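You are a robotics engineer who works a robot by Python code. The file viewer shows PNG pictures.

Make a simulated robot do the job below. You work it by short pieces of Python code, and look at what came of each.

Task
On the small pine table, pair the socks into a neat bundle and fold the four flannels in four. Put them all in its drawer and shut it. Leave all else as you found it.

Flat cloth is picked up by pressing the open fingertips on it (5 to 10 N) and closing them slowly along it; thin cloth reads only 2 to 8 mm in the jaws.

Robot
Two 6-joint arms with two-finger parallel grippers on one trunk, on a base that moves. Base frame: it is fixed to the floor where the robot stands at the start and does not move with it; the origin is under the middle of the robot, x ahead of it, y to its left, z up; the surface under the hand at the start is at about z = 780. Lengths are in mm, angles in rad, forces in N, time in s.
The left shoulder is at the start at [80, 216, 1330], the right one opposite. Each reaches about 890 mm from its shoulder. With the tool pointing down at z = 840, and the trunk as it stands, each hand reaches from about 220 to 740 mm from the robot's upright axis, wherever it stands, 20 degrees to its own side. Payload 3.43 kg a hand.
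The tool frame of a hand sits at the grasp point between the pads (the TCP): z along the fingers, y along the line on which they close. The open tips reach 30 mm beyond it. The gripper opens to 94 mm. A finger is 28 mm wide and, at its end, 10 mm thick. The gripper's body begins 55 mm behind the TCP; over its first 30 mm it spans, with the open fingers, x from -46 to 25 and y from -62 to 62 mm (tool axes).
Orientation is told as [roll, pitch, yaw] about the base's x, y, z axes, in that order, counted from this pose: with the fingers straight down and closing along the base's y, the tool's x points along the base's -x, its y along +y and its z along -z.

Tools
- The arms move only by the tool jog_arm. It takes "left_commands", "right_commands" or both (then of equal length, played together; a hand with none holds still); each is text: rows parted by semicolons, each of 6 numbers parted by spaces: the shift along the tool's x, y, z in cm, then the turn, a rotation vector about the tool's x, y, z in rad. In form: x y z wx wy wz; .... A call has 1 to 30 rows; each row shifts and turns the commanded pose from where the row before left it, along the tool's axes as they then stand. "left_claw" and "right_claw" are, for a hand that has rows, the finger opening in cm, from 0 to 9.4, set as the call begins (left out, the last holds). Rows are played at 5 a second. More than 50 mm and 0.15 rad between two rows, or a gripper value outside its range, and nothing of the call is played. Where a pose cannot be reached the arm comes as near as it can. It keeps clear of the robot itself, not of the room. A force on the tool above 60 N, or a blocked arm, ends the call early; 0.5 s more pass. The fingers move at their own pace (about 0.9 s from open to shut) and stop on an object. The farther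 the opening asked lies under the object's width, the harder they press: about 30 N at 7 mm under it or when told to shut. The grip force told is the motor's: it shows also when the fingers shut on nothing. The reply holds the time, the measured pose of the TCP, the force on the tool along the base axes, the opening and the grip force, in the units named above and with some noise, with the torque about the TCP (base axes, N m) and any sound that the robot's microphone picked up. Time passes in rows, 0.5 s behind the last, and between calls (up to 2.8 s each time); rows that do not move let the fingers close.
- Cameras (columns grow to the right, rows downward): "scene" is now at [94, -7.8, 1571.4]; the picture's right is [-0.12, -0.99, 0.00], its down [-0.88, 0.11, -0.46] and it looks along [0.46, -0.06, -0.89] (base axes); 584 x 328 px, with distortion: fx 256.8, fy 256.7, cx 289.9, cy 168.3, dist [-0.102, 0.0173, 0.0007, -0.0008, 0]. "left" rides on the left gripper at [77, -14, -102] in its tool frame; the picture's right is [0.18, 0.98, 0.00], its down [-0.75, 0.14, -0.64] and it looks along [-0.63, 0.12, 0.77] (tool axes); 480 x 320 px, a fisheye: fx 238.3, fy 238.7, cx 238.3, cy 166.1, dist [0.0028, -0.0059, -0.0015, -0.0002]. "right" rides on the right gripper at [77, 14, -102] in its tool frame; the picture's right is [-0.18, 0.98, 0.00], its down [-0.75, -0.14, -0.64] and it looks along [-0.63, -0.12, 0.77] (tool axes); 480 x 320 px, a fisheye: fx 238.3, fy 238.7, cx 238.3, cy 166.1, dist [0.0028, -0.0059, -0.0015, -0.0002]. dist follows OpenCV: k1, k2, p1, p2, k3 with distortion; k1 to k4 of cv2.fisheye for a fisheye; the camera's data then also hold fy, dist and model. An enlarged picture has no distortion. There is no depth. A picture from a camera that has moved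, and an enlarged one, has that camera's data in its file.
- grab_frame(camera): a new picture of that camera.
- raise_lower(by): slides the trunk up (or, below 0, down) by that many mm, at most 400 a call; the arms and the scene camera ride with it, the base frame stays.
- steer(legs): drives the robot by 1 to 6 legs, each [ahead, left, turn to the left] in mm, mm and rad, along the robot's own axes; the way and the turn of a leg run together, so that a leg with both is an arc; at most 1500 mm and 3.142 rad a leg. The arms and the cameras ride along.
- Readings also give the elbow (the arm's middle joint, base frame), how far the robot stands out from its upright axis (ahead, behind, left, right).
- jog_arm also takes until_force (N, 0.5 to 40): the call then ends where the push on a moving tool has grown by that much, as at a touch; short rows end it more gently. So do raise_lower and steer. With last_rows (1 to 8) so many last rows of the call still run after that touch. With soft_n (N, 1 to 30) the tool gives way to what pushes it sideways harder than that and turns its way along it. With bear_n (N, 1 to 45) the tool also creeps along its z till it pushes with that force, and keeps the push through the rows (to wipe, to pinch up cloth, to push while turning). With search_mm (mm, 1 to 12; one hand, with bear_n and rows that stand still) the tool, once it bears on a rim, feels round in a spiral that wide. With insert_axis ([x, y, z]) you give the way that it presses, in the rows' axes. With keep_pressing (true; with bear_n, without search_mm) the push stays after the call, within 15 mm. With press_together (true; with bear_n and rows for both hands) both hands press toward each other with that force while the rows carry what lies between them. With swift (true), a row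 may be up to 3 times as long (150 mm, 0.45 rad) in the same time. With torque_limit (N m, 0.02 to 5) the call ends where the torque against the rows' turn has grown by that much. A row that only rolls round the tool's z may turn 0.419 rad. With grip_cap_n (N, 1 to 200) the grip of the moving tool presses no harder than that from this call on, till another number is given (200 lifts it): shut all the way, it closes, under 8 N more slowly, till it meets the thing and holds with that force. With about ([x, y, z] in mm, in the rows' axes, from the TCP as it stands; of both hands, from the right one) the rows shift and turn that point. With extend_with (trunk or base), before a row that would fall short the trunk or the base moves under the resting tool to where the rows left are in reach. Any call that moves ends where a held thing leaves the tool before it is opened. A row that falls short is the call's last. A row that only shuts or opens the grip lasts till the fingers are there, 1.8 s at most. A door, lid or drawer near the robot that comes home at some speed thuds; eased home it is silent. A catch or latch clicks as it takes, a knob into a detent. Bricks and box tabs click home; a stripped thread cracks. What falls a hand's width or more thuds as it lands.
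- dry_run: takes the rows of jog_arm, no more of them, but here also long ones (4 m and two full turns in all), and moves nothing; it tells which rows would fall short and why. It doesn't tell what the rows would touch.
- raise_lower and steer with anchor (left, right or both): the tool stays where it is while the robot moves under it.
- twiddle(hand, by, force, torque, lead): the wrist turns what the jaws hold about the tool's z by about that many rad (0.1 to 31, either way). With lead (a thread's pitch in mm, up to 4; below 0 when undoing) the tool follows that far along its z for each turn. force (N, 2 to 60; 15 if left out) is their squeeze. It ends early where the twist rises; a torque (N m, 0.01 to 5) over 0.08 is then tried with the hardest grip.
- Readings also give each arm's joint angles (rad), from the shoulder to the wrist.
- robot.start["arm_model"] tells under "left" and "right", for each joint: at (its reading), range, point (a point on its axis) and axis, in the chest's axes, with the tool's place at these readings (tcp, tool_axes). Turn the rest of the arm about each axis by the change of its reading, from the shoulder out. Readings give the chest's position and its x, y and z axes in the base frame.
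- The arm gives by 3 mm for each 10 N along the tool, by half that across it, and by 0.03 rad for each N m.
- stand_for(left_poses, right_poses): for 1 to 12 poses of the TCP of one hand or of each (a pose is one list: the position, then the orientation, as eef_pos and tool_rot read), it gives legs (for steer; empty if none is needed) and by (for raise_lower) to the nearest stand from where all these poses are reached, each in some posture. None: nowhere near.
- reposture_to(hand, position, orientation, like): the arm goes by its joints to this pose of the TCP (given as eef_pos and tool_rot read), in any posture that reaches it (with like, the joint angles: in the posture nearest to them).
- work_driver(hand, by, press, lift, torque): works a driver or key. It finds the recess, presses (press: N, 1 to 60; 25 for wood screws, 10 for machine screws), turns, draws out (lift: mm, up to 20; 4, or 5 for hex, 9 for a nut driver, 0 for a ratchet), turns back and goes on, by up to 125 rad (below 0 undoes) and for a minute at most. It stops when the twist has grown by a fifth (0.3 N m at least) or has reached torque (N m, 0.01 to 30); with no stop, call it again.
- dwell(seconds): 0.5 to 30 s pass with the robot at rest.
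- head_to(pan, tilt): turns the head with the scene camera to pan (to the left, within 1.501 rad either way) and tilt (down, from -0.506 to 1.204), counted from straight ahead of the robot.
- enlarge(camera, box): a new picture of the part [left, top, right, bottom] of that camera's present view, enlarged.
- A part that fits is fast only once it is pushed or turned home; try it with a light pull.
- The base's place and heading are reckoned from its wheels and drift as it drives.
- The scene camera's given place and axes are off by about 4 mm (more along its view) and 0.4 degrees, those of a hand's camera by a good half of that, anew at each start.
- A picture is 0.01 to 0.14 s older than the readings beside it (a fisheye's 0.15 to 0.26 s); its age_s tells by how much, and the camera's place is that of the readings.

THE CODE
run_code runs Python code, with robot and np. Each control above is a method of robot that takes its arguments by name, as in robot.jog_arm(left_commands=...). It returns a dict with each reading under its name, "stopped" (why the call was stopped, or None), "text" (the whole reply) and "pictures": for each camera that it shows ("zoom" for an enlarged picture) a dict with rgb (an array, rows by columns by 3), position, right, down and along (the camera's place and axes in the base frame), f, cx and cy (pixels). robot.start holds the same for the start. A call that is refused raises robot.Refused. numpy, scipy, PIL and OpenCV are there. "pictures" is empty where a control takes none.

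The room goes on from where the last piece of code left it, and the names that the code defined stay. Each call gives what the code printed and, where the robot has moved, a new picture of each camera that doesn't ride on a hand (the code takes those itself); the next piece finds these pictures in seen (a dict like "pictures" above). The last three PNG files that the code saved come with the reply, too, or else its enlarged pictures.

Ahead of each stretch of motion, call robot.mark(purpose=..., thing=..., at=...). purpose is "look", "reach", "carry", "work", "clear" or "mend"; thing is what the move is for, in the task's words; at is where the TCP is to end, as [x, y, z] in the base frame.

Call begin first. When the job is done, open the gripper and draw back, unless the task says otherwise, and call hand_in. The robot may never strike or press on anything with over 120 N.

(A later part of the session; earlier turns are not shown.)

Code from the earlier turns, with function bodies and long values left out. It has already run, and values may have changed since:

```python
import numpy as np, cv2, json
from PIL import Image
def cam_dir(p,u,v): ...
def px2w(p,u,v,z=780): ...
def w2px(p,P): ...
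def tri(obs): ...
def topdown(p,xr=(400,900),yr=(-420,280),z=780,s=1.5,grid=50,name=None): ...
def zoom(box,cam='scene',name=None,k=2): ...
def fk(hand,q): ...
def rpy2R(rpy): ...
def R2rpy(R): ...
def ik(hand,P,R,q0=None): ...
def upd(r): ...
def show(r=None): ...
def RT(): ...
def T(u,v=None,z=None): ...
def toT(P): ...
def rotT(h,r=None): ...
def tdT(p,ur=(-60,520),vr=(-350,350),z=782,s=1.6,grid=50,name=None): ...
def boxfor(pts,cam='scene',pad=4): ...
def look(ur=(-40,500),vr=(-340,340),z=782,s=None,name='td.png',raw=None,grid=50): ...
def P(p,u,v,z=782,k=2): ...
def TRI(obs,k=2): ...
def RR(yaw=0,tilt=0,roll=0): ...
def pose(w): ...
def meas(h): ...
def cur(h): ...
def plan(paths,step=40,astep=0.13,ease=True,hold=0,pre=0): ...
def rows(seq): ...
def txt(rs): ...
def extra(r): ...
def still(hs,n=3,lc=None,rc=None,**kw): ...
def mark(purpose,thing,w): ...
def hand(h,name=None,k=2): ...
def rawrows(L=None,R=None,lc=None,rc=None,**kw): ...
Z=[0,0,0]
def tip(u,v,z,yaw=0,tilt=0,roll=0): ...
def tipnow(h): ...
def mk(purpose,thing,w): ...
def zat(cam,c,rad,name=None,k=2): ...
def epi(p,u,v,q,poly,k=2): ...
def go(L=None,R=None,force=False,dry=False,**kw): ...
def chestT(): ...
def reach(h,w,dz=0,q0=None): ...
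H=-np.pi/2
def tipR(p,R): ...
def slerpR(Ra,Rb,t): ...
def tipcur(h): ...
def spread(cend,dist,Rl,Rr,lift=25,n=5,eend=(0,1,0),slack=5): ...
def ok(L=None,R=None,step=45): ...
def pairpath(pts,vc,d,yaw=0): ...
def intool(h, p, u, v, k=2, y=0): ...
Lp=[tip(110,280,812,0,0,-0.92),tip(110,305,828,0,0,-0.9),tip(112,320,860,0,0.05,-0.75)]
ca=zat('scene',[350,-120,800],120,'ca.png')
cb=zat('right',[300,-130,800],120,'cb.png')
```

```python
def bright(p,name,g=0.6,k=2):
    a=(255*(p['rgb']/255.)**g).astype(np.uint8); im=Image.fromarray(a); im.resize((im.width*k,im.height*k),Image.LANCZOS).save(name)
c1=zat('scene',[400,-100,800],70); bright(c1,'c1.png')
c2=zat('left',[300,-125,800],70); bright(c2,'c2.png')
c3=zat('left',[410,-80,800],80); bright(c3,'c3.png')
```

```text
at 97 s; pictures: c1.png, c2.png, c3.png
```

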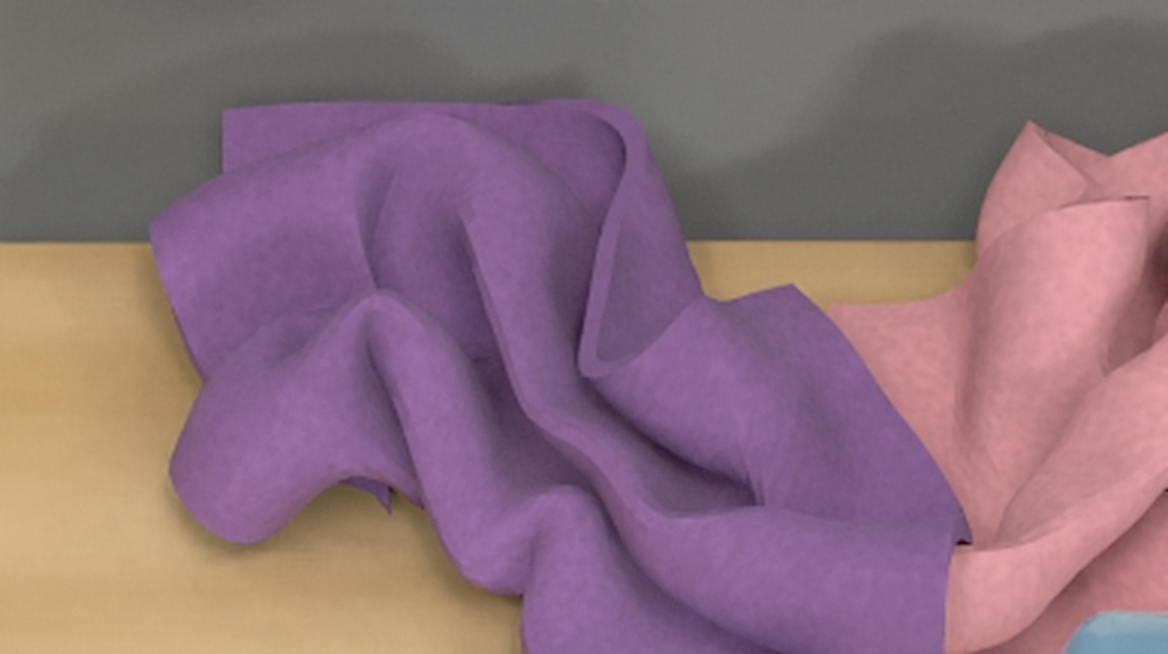

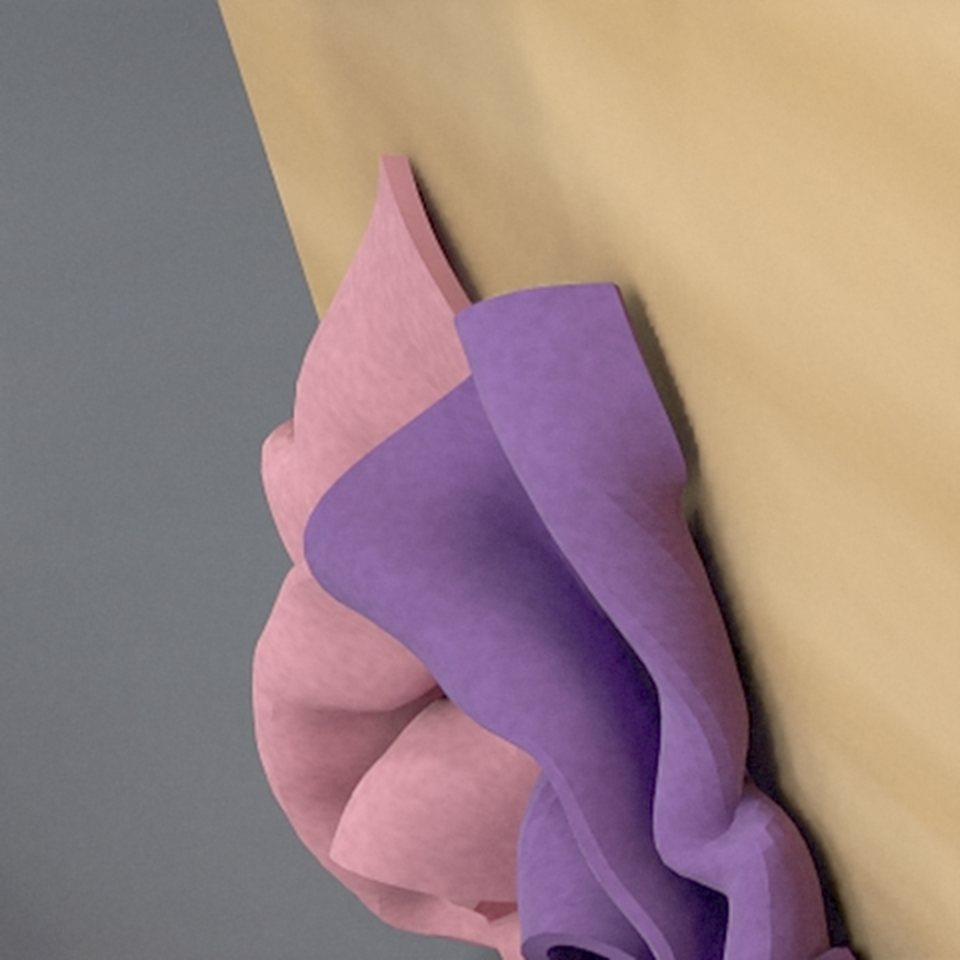

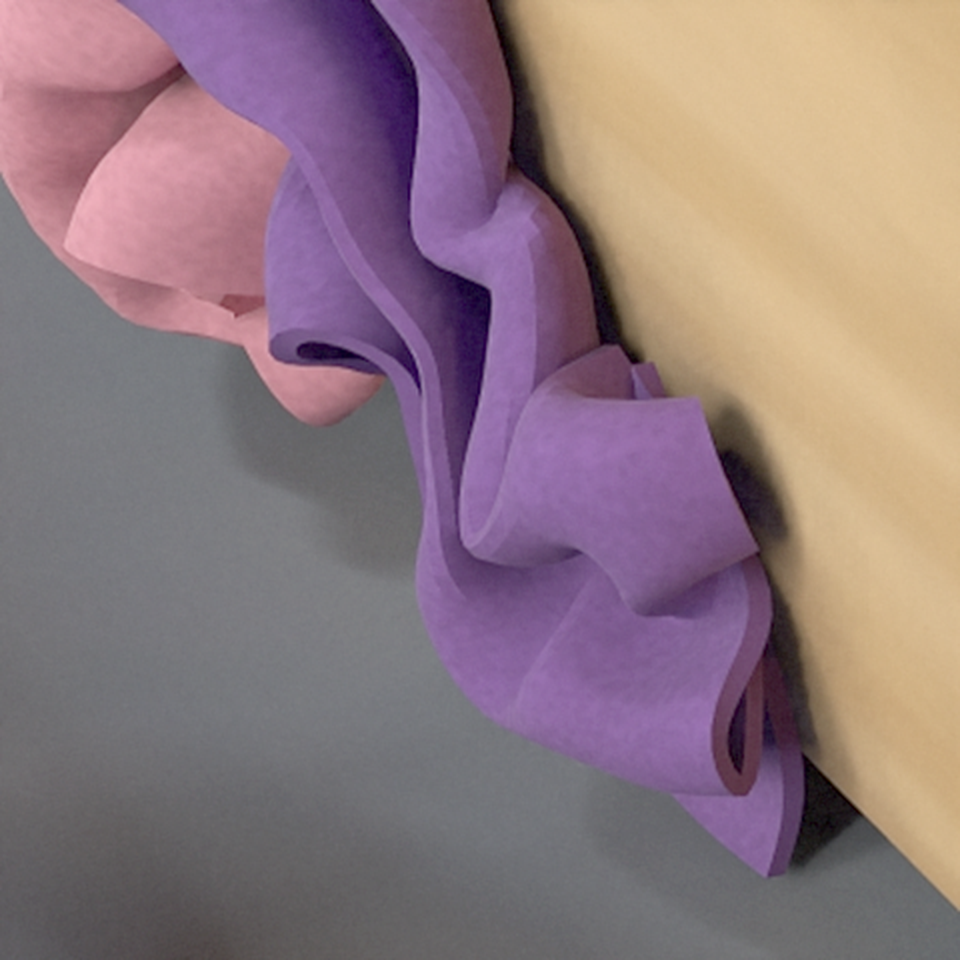

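```python
print('K3',TRI([(ca,549,597),(c2,617,283),(cb,511,305)]))
print('ridge',epi(c2,456,320,ca,[(549,597),(612,541),(680,522)]))
print('mid',epi(c2,540,288,ca,[(549,597),(612,541),(680,522)]))
print('edge2',epi(c2,685,480,ca,[(549,597),(512,540),(500,480)]))
print('K2',P(c1,793,285,790),'K4',TRI([(c1,389,513),(c3,650,363)]),'K1',TRI([(c1,223,110),(c3,768,877)]))
print('pink',TRI([(cb,123,417),(c2,381,155)]))
print('shoulders',[toT(chestT()[0]+chestT()[1]@np.array([80,s*216,0])).round() for s in (1,-1)])
```

```text
K3 (array([ 249.7, -105.7,  784.3]), [0.6, 0.4, 1.0])
ridge (array([ 270.5, -149.7,  797.9]), 0.1, array([677., 523.]))
mid (array([ 251.4, -113.4,  794.1]), 0.1, array([575., 574.]))
edge2 (array([281. , -93. , 784.6]), 0.1, array([509., 523.]))
K2 [ 424.6 -146.6  790. ] K4 (array([369.8, -58.7, 781.7]), [0.3, 0.3]) K1 (array([473.3, -25.4, 792. ]), [0.5, 0.5])
pink (array([ 261.5, -206.8,  785.9]), [0.1, 0.1])
shoulders [array([-354.,  250., 1330.]), array([-353., -182., 1330.])]
at 97 s; pictures: none, as the robot has not moved
```

```python
Rp=[tip(215,-145,850,1.0,0.12,-0.08),tip(262,-117,822,1.9,0.0,-0.1),tip(268,-115,806,1.97,0,-0.1)]
print(ok(R=Rp+[tip(268,-115,781,1.97,0,-0.1)]))
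mk('reach','purple flannel',tip(268,-115,783,1.97,0,-0.1))
go(R=Rp,rc=33,astep=0.145)
pr=hand('right');zr=zat('right',[268,-115,790],55);bright(zr,'zr.png')
```

```text
OK
t 101.0 stopped None
  left uvz [110.4 339.6 882.1] rot [-0.749 -0.049  0.   ] F [-2.5, 0.6, 1.4] open 24.1 gf 0.1
  right uvz [ 265.4 -116.9  835.9] rot [-0.1    0.     1.967] F [0.1, -0.7, 2.1] open 32.8 gf 0.1
  chest [70.2, 4.0, 1330.0] base [76.5, 1.3, -0.109]
  >> right joints allow a turn about the tool's z of: [4.887, -1.047]
at 101 s; pictures: scene, right.png, zr.png
```

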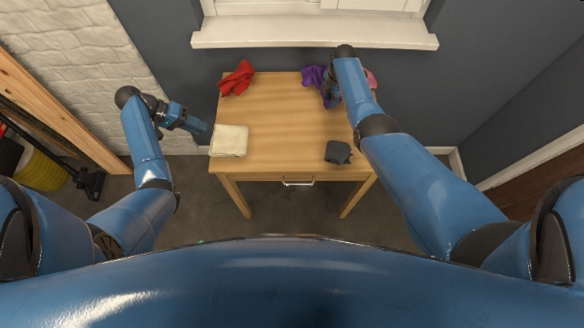

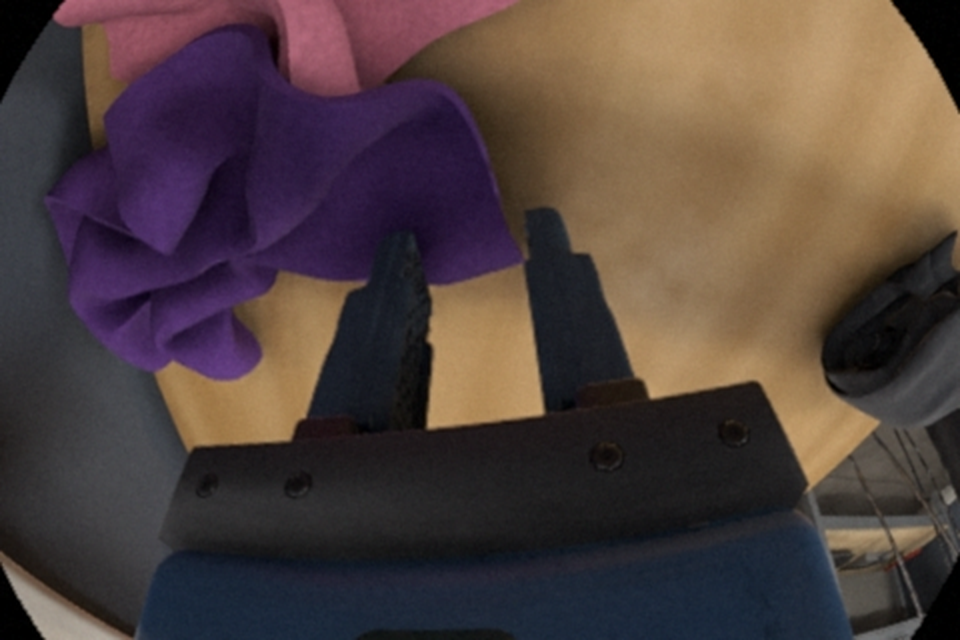

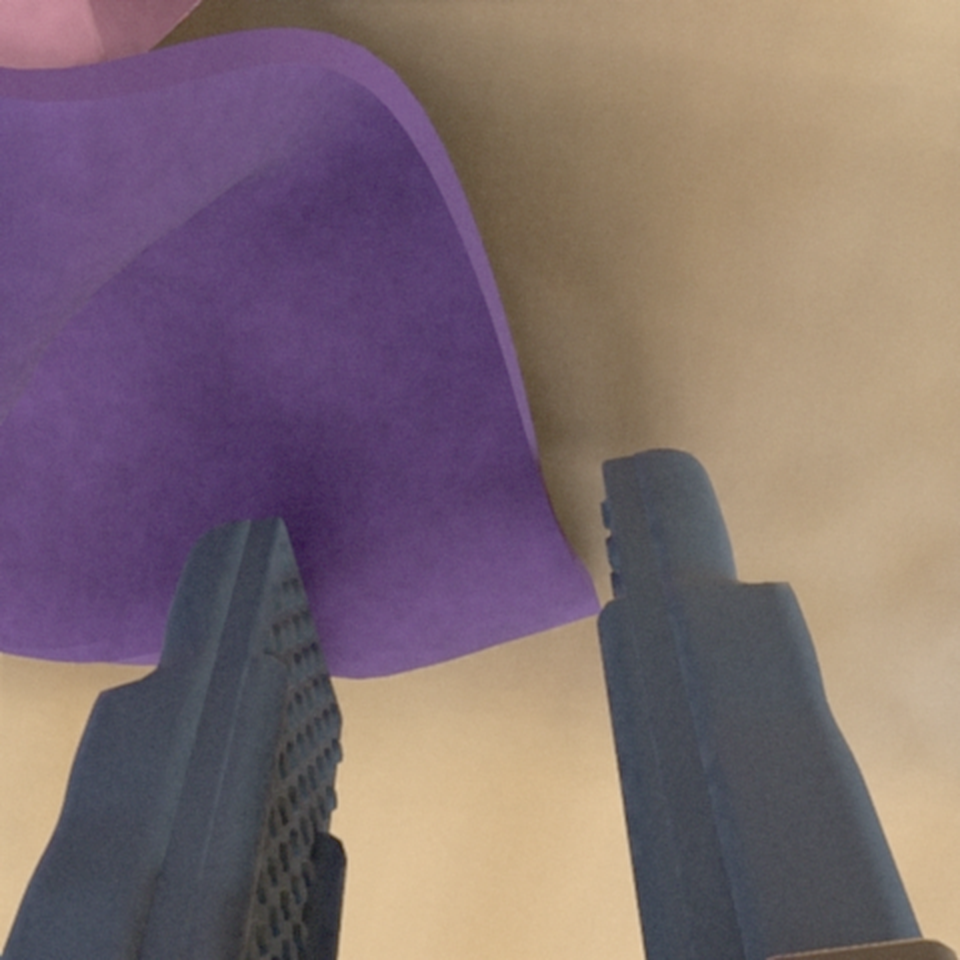

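```python
print(TRI([(ca,549,597),(c2,617,283),(zr,600,608)]), P(zr,545,480,795),P(zr,360,677,785))
go(R=[tip(266,-116,795,1.97,0,-0.1),tip(266,-116,785,1.97,0,-0.1)],step=14,quiet=True)
still(['right'],n=5,bear_n=7);print(tipnow('right'))
hand('right','r0.png')
r=rawrows(R=[[0,-2,0],[0,-3,0],[0,-2,0],Z,Z,Z],rc=0,bear_n=7);print(tipnow('right'))
zr=zat('right',[268,-115,790],55);bright(zr,'zr.png');zl=zat('left',[268,-115,790],55);bright(zl,'zl.png')
```

```text
(array([ 249.1, -104.9,  784.5]), [0.7, 0.2, 0.7]) [ 262.  -125.6  795. ] [279.1 -84.2 785. ]
t 103.5 stopped None
  left uvz [109.8 339.6 882.6] rot [-0.749 -0.051 -0.   ] F [-3.4, 0.6, 0.5] open 24.1 gf 0.1
  right uvz [ 263.7 -117.5  812.8] rot [-0.103  0.     1.967] F [-2.5, -1.4, 5.2] open 32.8 gf 0.1
  chest [69.2, 4.2, 1330.1] base [76.5, 1.3, -0.109]
  >> right joints allow a turn about the tool's z of: [4.887, -1.047]
[ 266.6 -116.3  783. ]
t 105.1 stopped None
  left uvz [109.8 339.5 882.6] rot [-0.749 -0.051 -0.   ] F [-2.4, 0.8, 1.6] open 24.1 gf 0.0
  right uvz [ 270.  -114.9  813.9] rot [-0.105  0.     1.967] F [-5.8, -1.8, 7.7] open 2.9 gf 29.8
  chest [69.2, 4.0, 1330.0] base [76.5, 1.3, -0.109]
  >> right joints allow a turn about the tool's z of: [4.887, -1.047]
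[ 272.9 -113.7  784.1]
at 105 s; pictures: scene, r0.png, zr.png, zl.png
```

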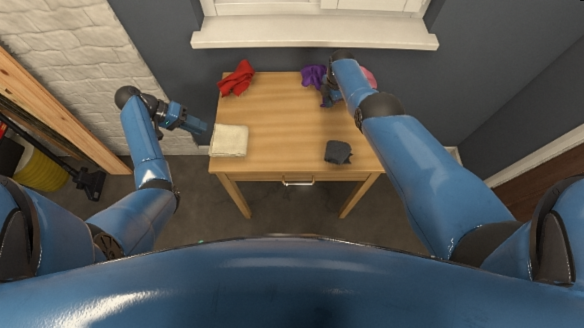

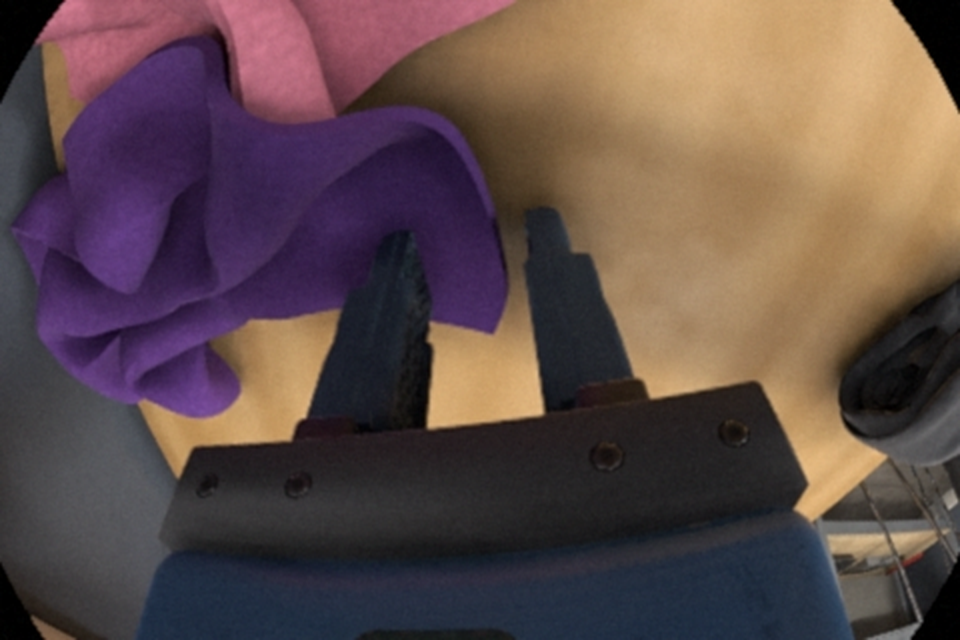

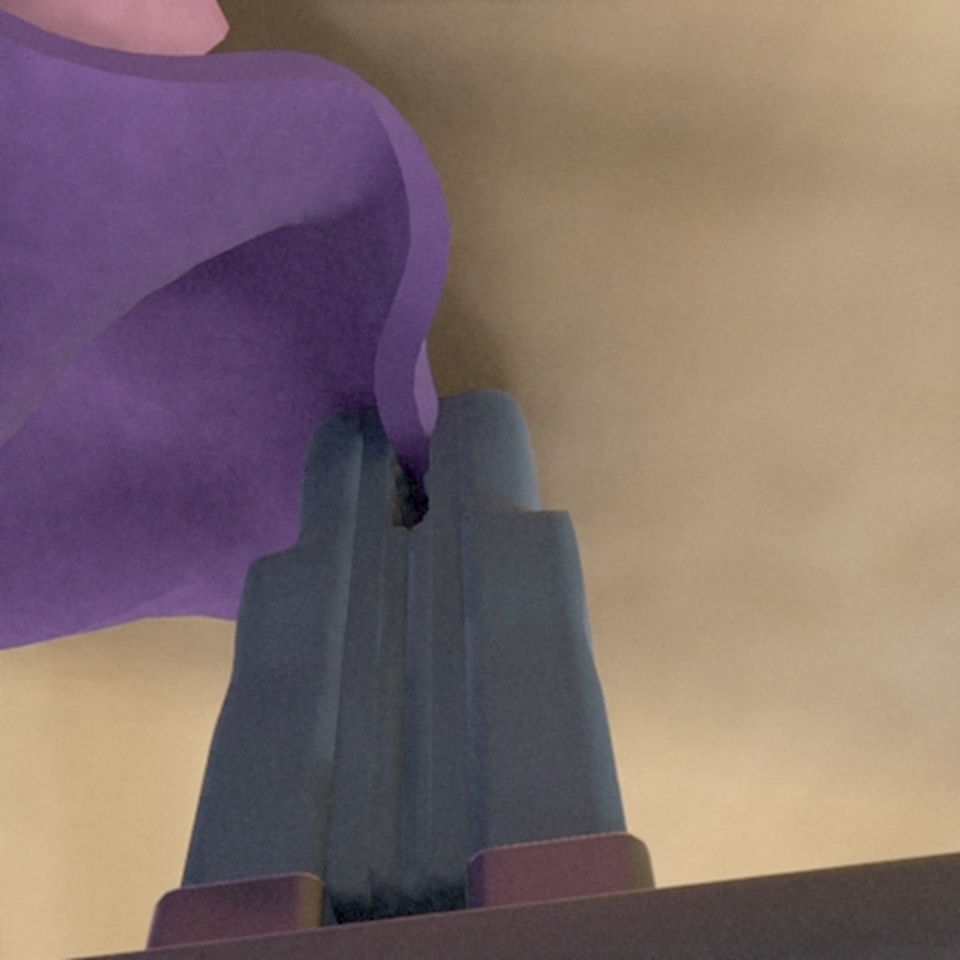

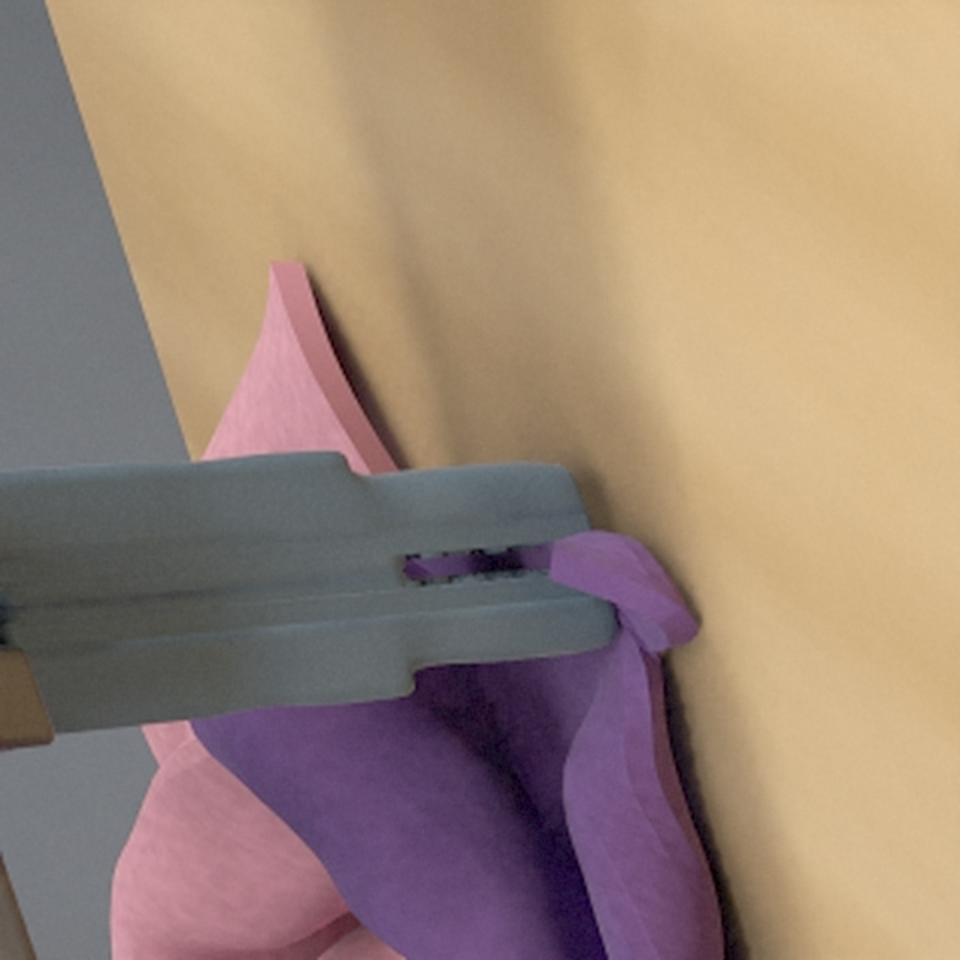

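```python
Rp=[tip(262,-108,850,1.8,0.03,-0.15),tip(225,-80,960,1.15,0.45,-0.25),tip(180,-42,1065,0.55,0.9,0.0),tip(150,-20,1120,0.3,1.1,0.15)]
Lp=[tip(100,300,885,-0.05,0.2,-0.6),tip(60,220,905,-0.2,0.6,-0.35),tip(25,140,912,-0.4,1.0,-0.1),tip(10,100,912,-0.45,1.15,0)]
mk('work','purple flannel',Rp[-1])
go(Lp,Rp,step=42,astep=0.14)
pl=hand('left');ca=zat('scene',[150,-10,920],150);bright(ca,'ca.png',0.75);pr=hand('right')
```

```text
t 108.7 stopped None
  left uvz [-15.3 111.5 925. ] rot [-0.004 -1.15  -0.448] F [-1.9, 2.1, 1.1] open 24.1 gf 0.0
  right uvz [ 126.7  -31.5 1130.8] rot [ 0.148 -1.094  0.304] F [0.7, 0.5, 2.2] open 2.9 gf 29.7
  chest [70.6, 3.9, 1330.0] base [76.5, 1.3, -0.109]
  >> left joints allow a turn about the tool's z of: [2.793, -3.142]
  >> right joints allow a turn about the tool's z of: [2.967, -2.793]
at 111 s; pictures: scene, left.png, ca.png, right.png
```

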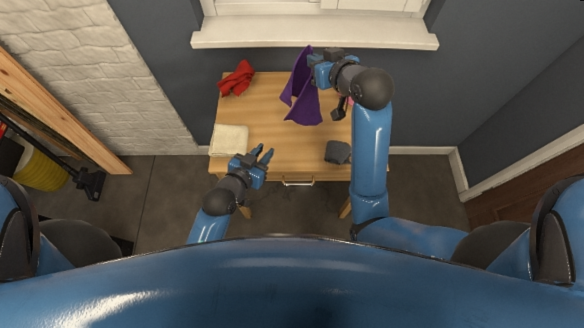

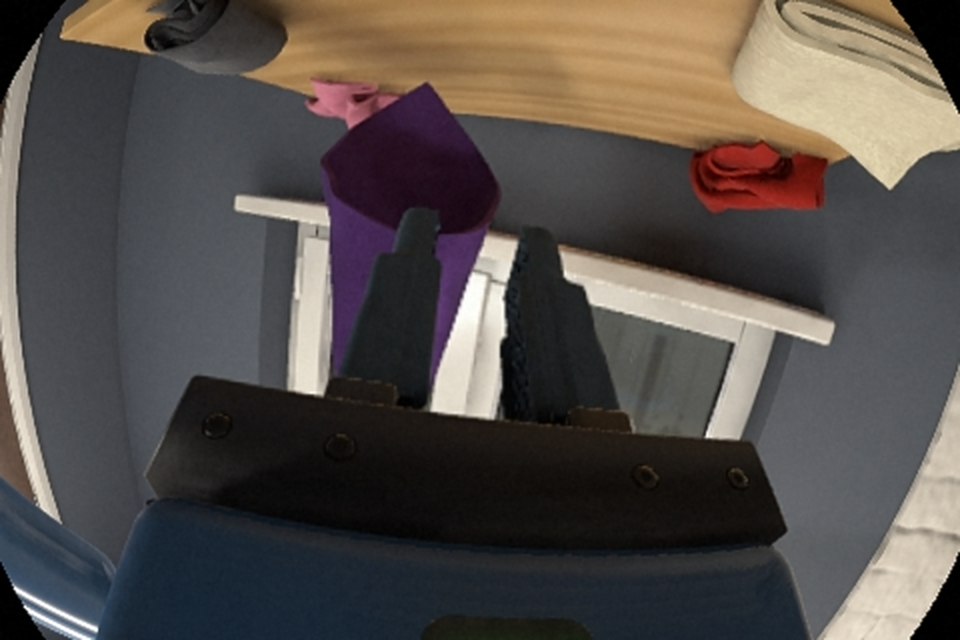

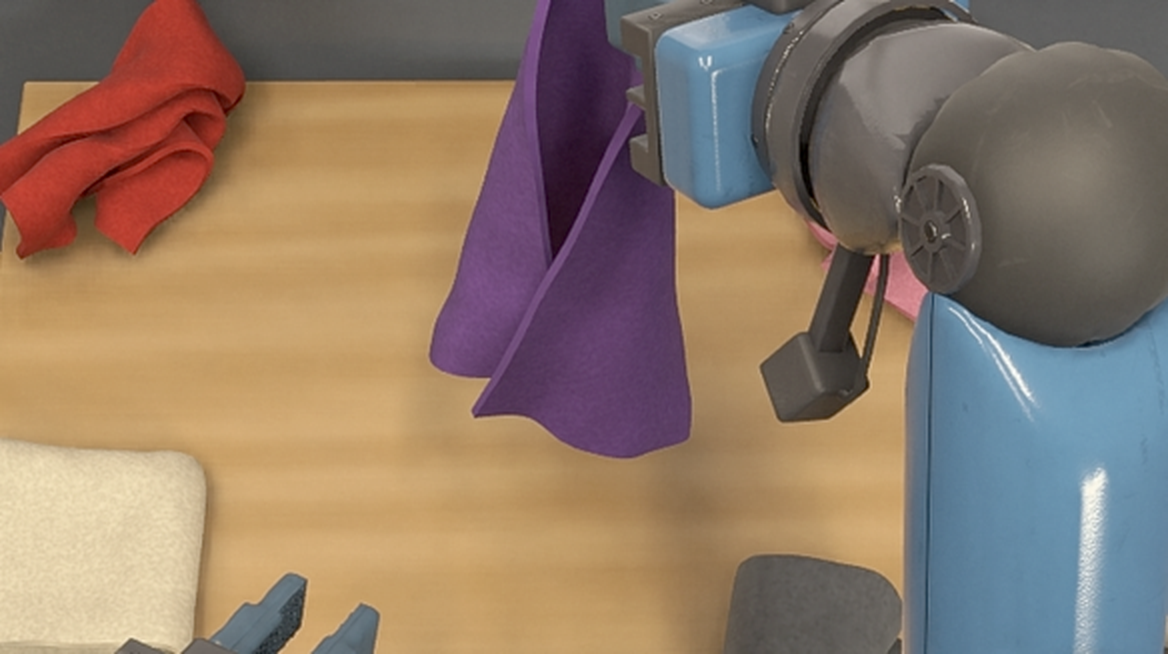

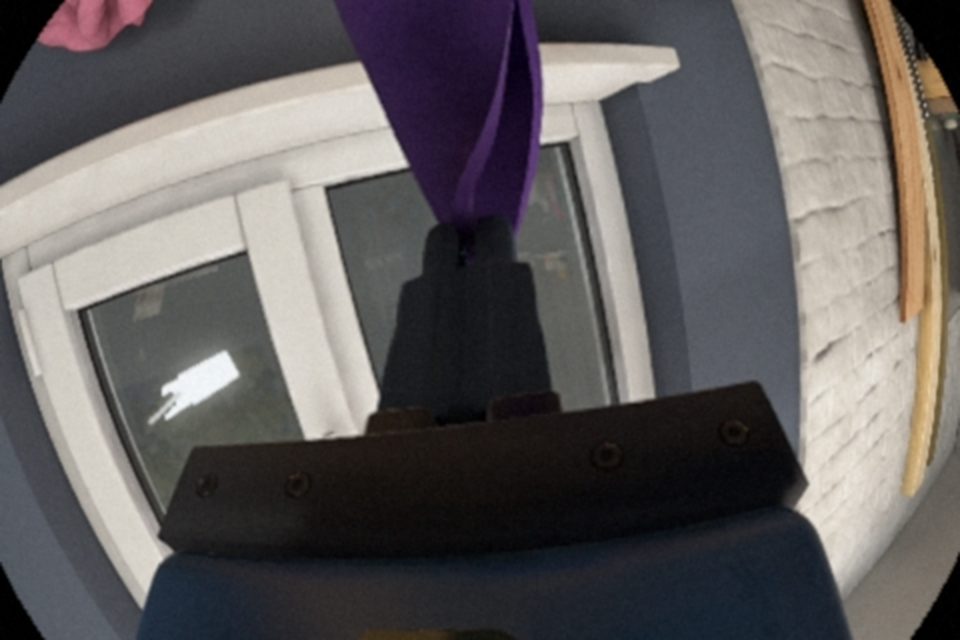

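```python
cc=zoom([145,30,275,160],cam='left');bright(cc,'cc.png',0.5)
ca=zat('scene',[140,0,900],90);bright(ca,'ca.png',0.65)
```

```text
at 115 s; pictures: cc.png, ca.png
```

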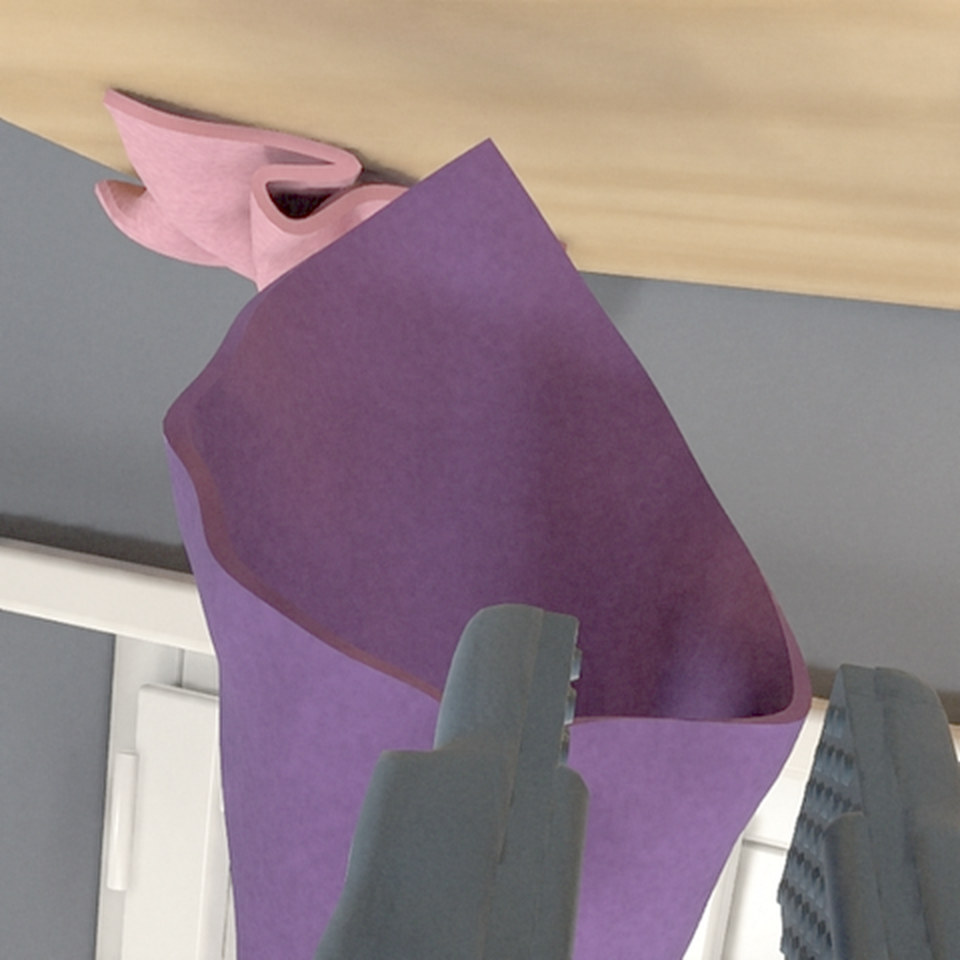

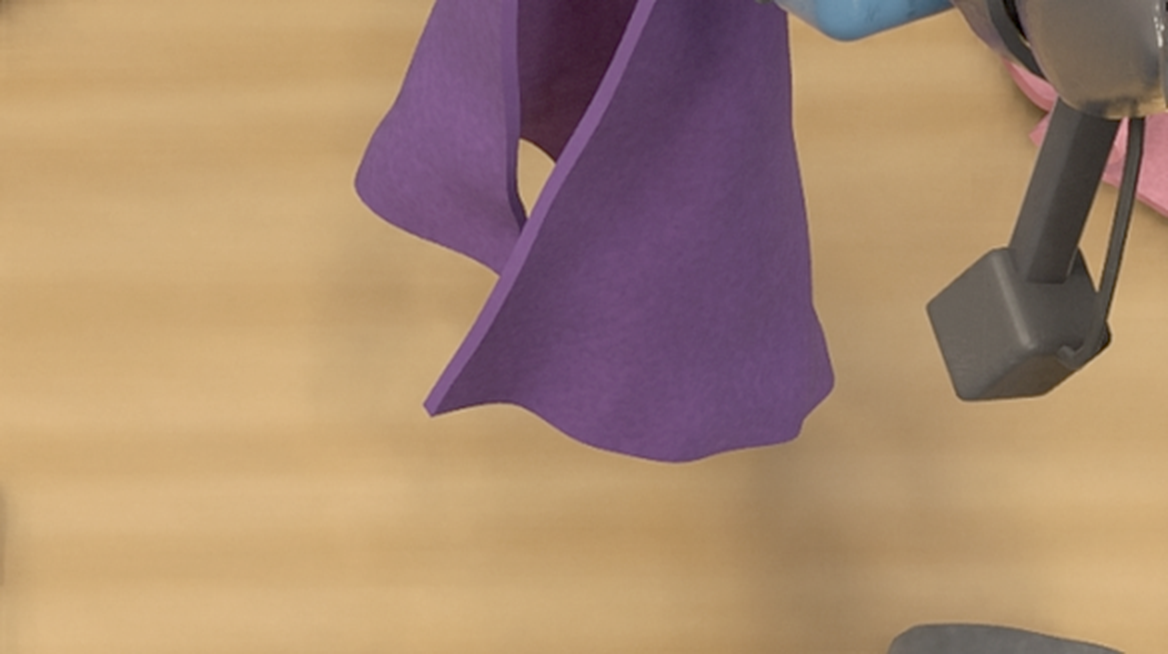

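```python
be=[(430,412),(500,403),(540,415),(600,447),(680,462),(800,437),(834,380)]
for uv in [(438,694),(390,668),(330,637),(230,568)]: print(uv,epi(cc,*uv,ca,be))
print('corner on extended hem',epi(ca,429,410,cc,[(438,694),(560,760)]))
print([(z_,P(ca,429,410,z_),np.linalg.norm(P(ca,429,410,z_)-tipnow('right')).round()) for z_ in (890,900,910,920)])
print('inner flap',epi(cc,590,721,ca,[(357,185),(400,228),(500,273)]),epi(cc,700,721,ca,[(357,185),(400,228),(500,273)]))
print('lowest',TRI([(cc,490,138),(ca,520,138)]))
```

```text
(438, 694) (array([ 99.5,  15.7, 921.3]), 0.0, array([534., 413.]))
(390, 668) (array([ 96.6,   7.1, 918.3]), 0.0, array([566., 429.]))
(330, 637) (array([ 92.9,  -3.5, 914.8]), 0.0, array([606., 448.]))
(230, 568) (array([ 95. , -27.9, 906.5]), 0.1, array([695., 459.]))
corner on extended hem (array([ 96.1,  43.2, 927.6]), 0.0, array([560., 760.]))
[(890, array([122. ,  43.8, 890. ]), np.float64(238.0)), (900, array([115.1,  43.7, 900. ]), np.float64(229.0)), (910, array([108.2,  43.5, 910. ]), np.float64(221.0)), (920, array([101.4,  43.4, 920. ]), np.float64(213.0))]
inner flap (array([143. ,  26.4, 924.8]), 0.2, array([492., 270.])) (array([156. ,  45.2, 921.3]), 0.1, array([423., 238.]))
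lowest (array([228.8, -16.5, 822.6]), [47.0, 47.0])
at 115 s; pictures: none, as the robot has not moved
```

```python
def frame(z,x):
    z=np.array(z,float);z/=np.linalg.norm(z);x=np.array(x,float);x-=z*(x@z);x/=np.linalg.norm(x)
    return np.stack([x,np.cross(z,x),z],1)
Rg=frame([0.28,-0.92,-0.27],[-0.22,0.3,-0.92]); tp=np.array([105,16,933.]); pre=tp-52*Rg[:,2]
R1=cur('left')[1]
Lp=[tipR([45,105,935],slerpR(R1,Rg,0.55)),tipR(pre-12*Rg[:,2],slerpR(R1,Rg,0.95)),tipR(pre,Rg)]
print(ok(Lp+[tipR(tp,Rg)]))
mk('reach','purple flannel',tipR(tp,Rg))
go(Lp,lc=28,step=40)
pl=zat('left',[100,30,926],60);bright(pl,'cc.png',0.5);ca=zat('scene',[120,30,920],80);bright(ca,'ca.png',0.65)
```

```text
OK
t 119.8 stopped None
  left uvz [ 81.5  90.8 955. ] rot [-0.415 -1.274 -0.85 ] F [-2.6, 0.9, -0.6] open 28.1 gf 0.1
  right uvz [ 126.7  -31.8 1130.7] rot [ 0.147 -1.094  0.305] F [0.5, 0.0, 2.3] open 2.9 gf 30.2
  chest [70.1, 3.7, 1330.0] base [76.5, 1.3, -0.109]
  >> left joints allow a turn about the tool's z of: [1.745, -4.014]
at 121 s; pictures: scene, cc.png, ca.png
```

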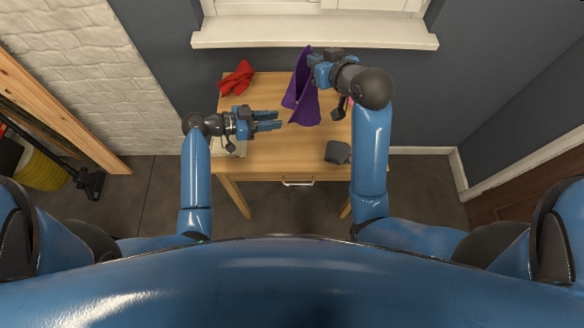

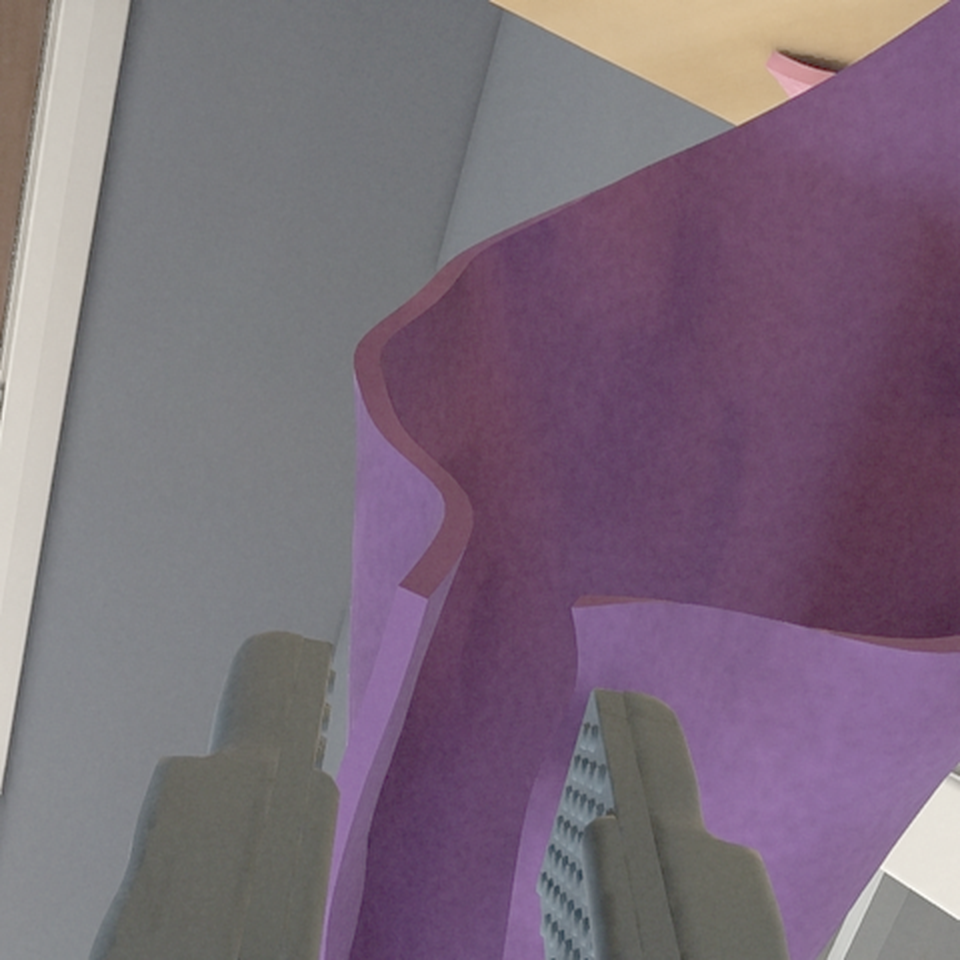

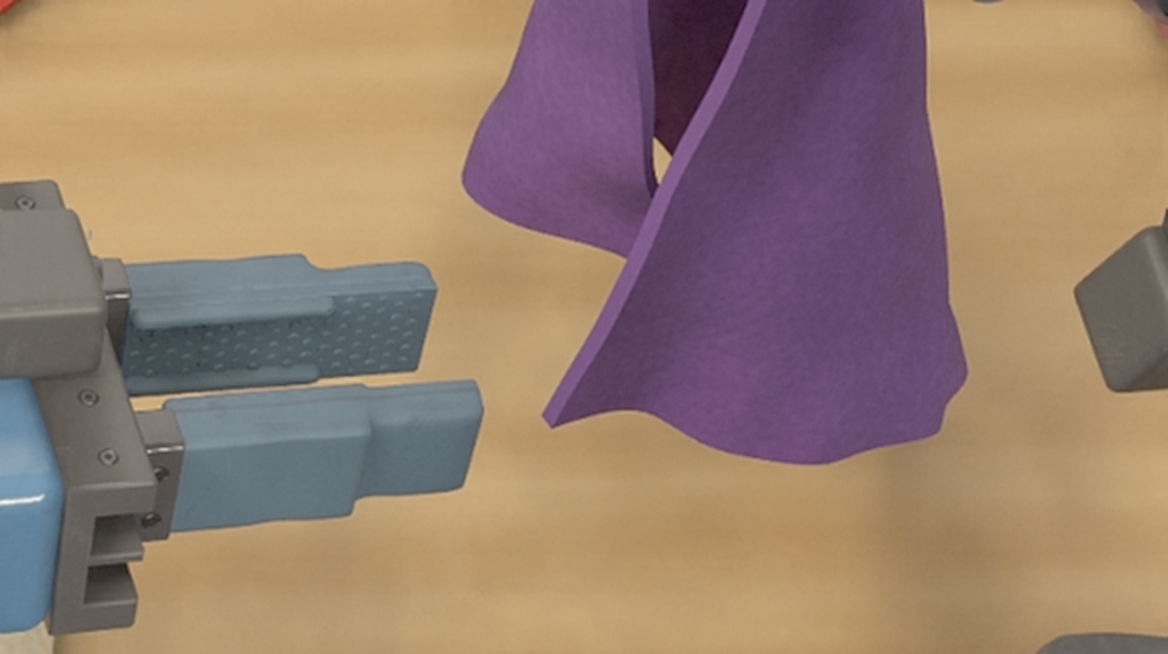

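```python
cD,e=TRI([(ca,547,422),(pl,413,592)]);print(cD,e)
b1=epi(pl,455,510,ca,[(552,427),(600,412),(640,411),(700,440)])[0]; t1=epi(pl,372,770,ca,[(547,422),(620,290),(690,130)])[0]
p,R=meas('left'); print('in tool',[(R.T@(x-p)).round(1) for x in (cD,b1,t1)])
tp=cD-12*Rg[:,0]+22*Rg[:,2]+3*Rg[:,1]; print(tp)
go([tipR(tp,Rg)],step=22,quiet=True)
still(['left'],n=1,lc=0)
pl=zat('left',tp,60);bright(pl,'cc.png',0.5);print(tipnow('left'),tipnow('right'),np.linalg.norm(tipnow('left')-tipnow('right')))
```

```text
[ 88.   40.6 931.6] [0.3, 0.3]
in tool [array([10.1, -6.9, 54.4]), array([14.4, -1.8, 74.2]), array([-21. ,  -7.7,  60.2])]
[ 99.35253684  18.65623113 936.75663794]
t 123.6 stopped None
  left uvz [ 89.7  45.8 944.9] rot [-0.414 -1.272 -0.848] F [-2.2, 2.0, -0.3] open 2.9 gf 29.7
  right uvz [ 126.8  -31.7 1130.7] rot [ 0.147 -1.094  0.305] F [0.7, -0.1, 2.5] open 2.9 gf 29.6
  chest [70.2, 3.9, 1330.0] base [76.5, 1.3, -0.109]
  >> left joints allow a turn about the tool's z of: [1.745, -4.014]
[ 98.   18.1 936.8] [ 150.6  -19.6 1117.1] 191.56236582377025
at 124 s; pictures: scene, cc.png
```

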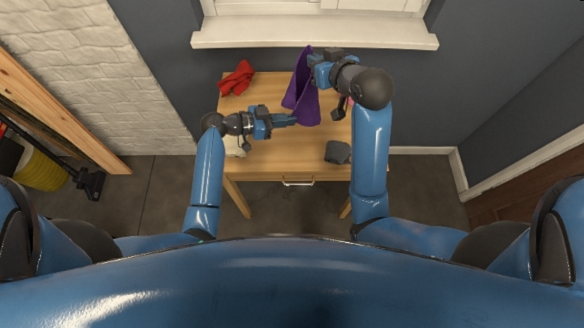

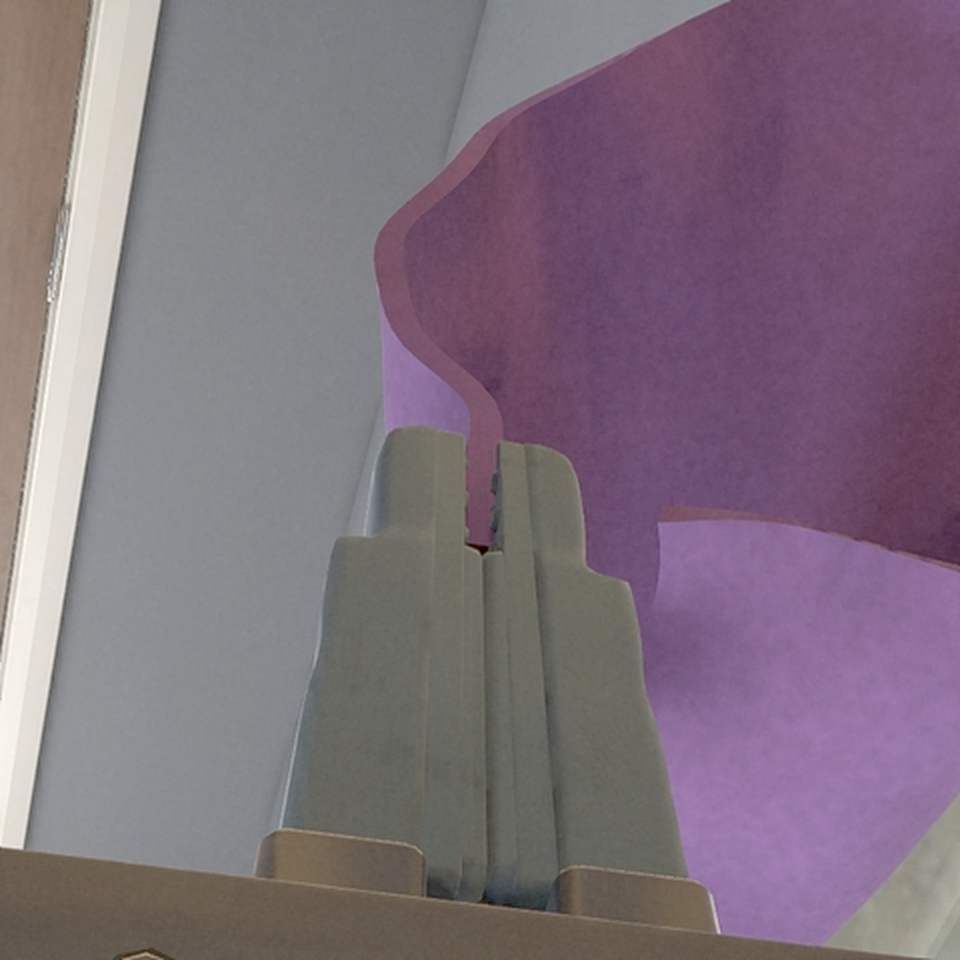

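```python
Rh=RR(H,0,1.05)
Lp,Rp=spread([42,54,1025],196,Rh,Rh,lift=30)
mk('work','purple flannel',Lp[-1])
go(Lp,Rp,step=30,hold=2)
pl=hand('left');pr=hand('right');ca=zat('scene',[60,50,900],200);bright(ca,'ca.png',0.7)
```

```text
t 127.9 stopped None
  left uvz [  15.4  151.1 1040.2] rot [ 1.054 -0.    -1.572] F [-0.6, -0.1, 1.2] open 2.9 gf 29.9
  right uvz [  15.9  -43.7 1037. ] rot [ 1.051  0.002 -1.571] F [-2.2, 0.1, 2.5] open 2.9 gf 30.0
  chest [70.2, 3.8, 1330.0] base [76.5, 1.3, -0.109]
  >> left joints allow a turn about the tool's z of: [1.745, -4.189]
  >> right joints allow a turn about the tool's z of: [0.873, -5.061]
at 130 s; pictures: scene, left.png, right.png, ca.png
```

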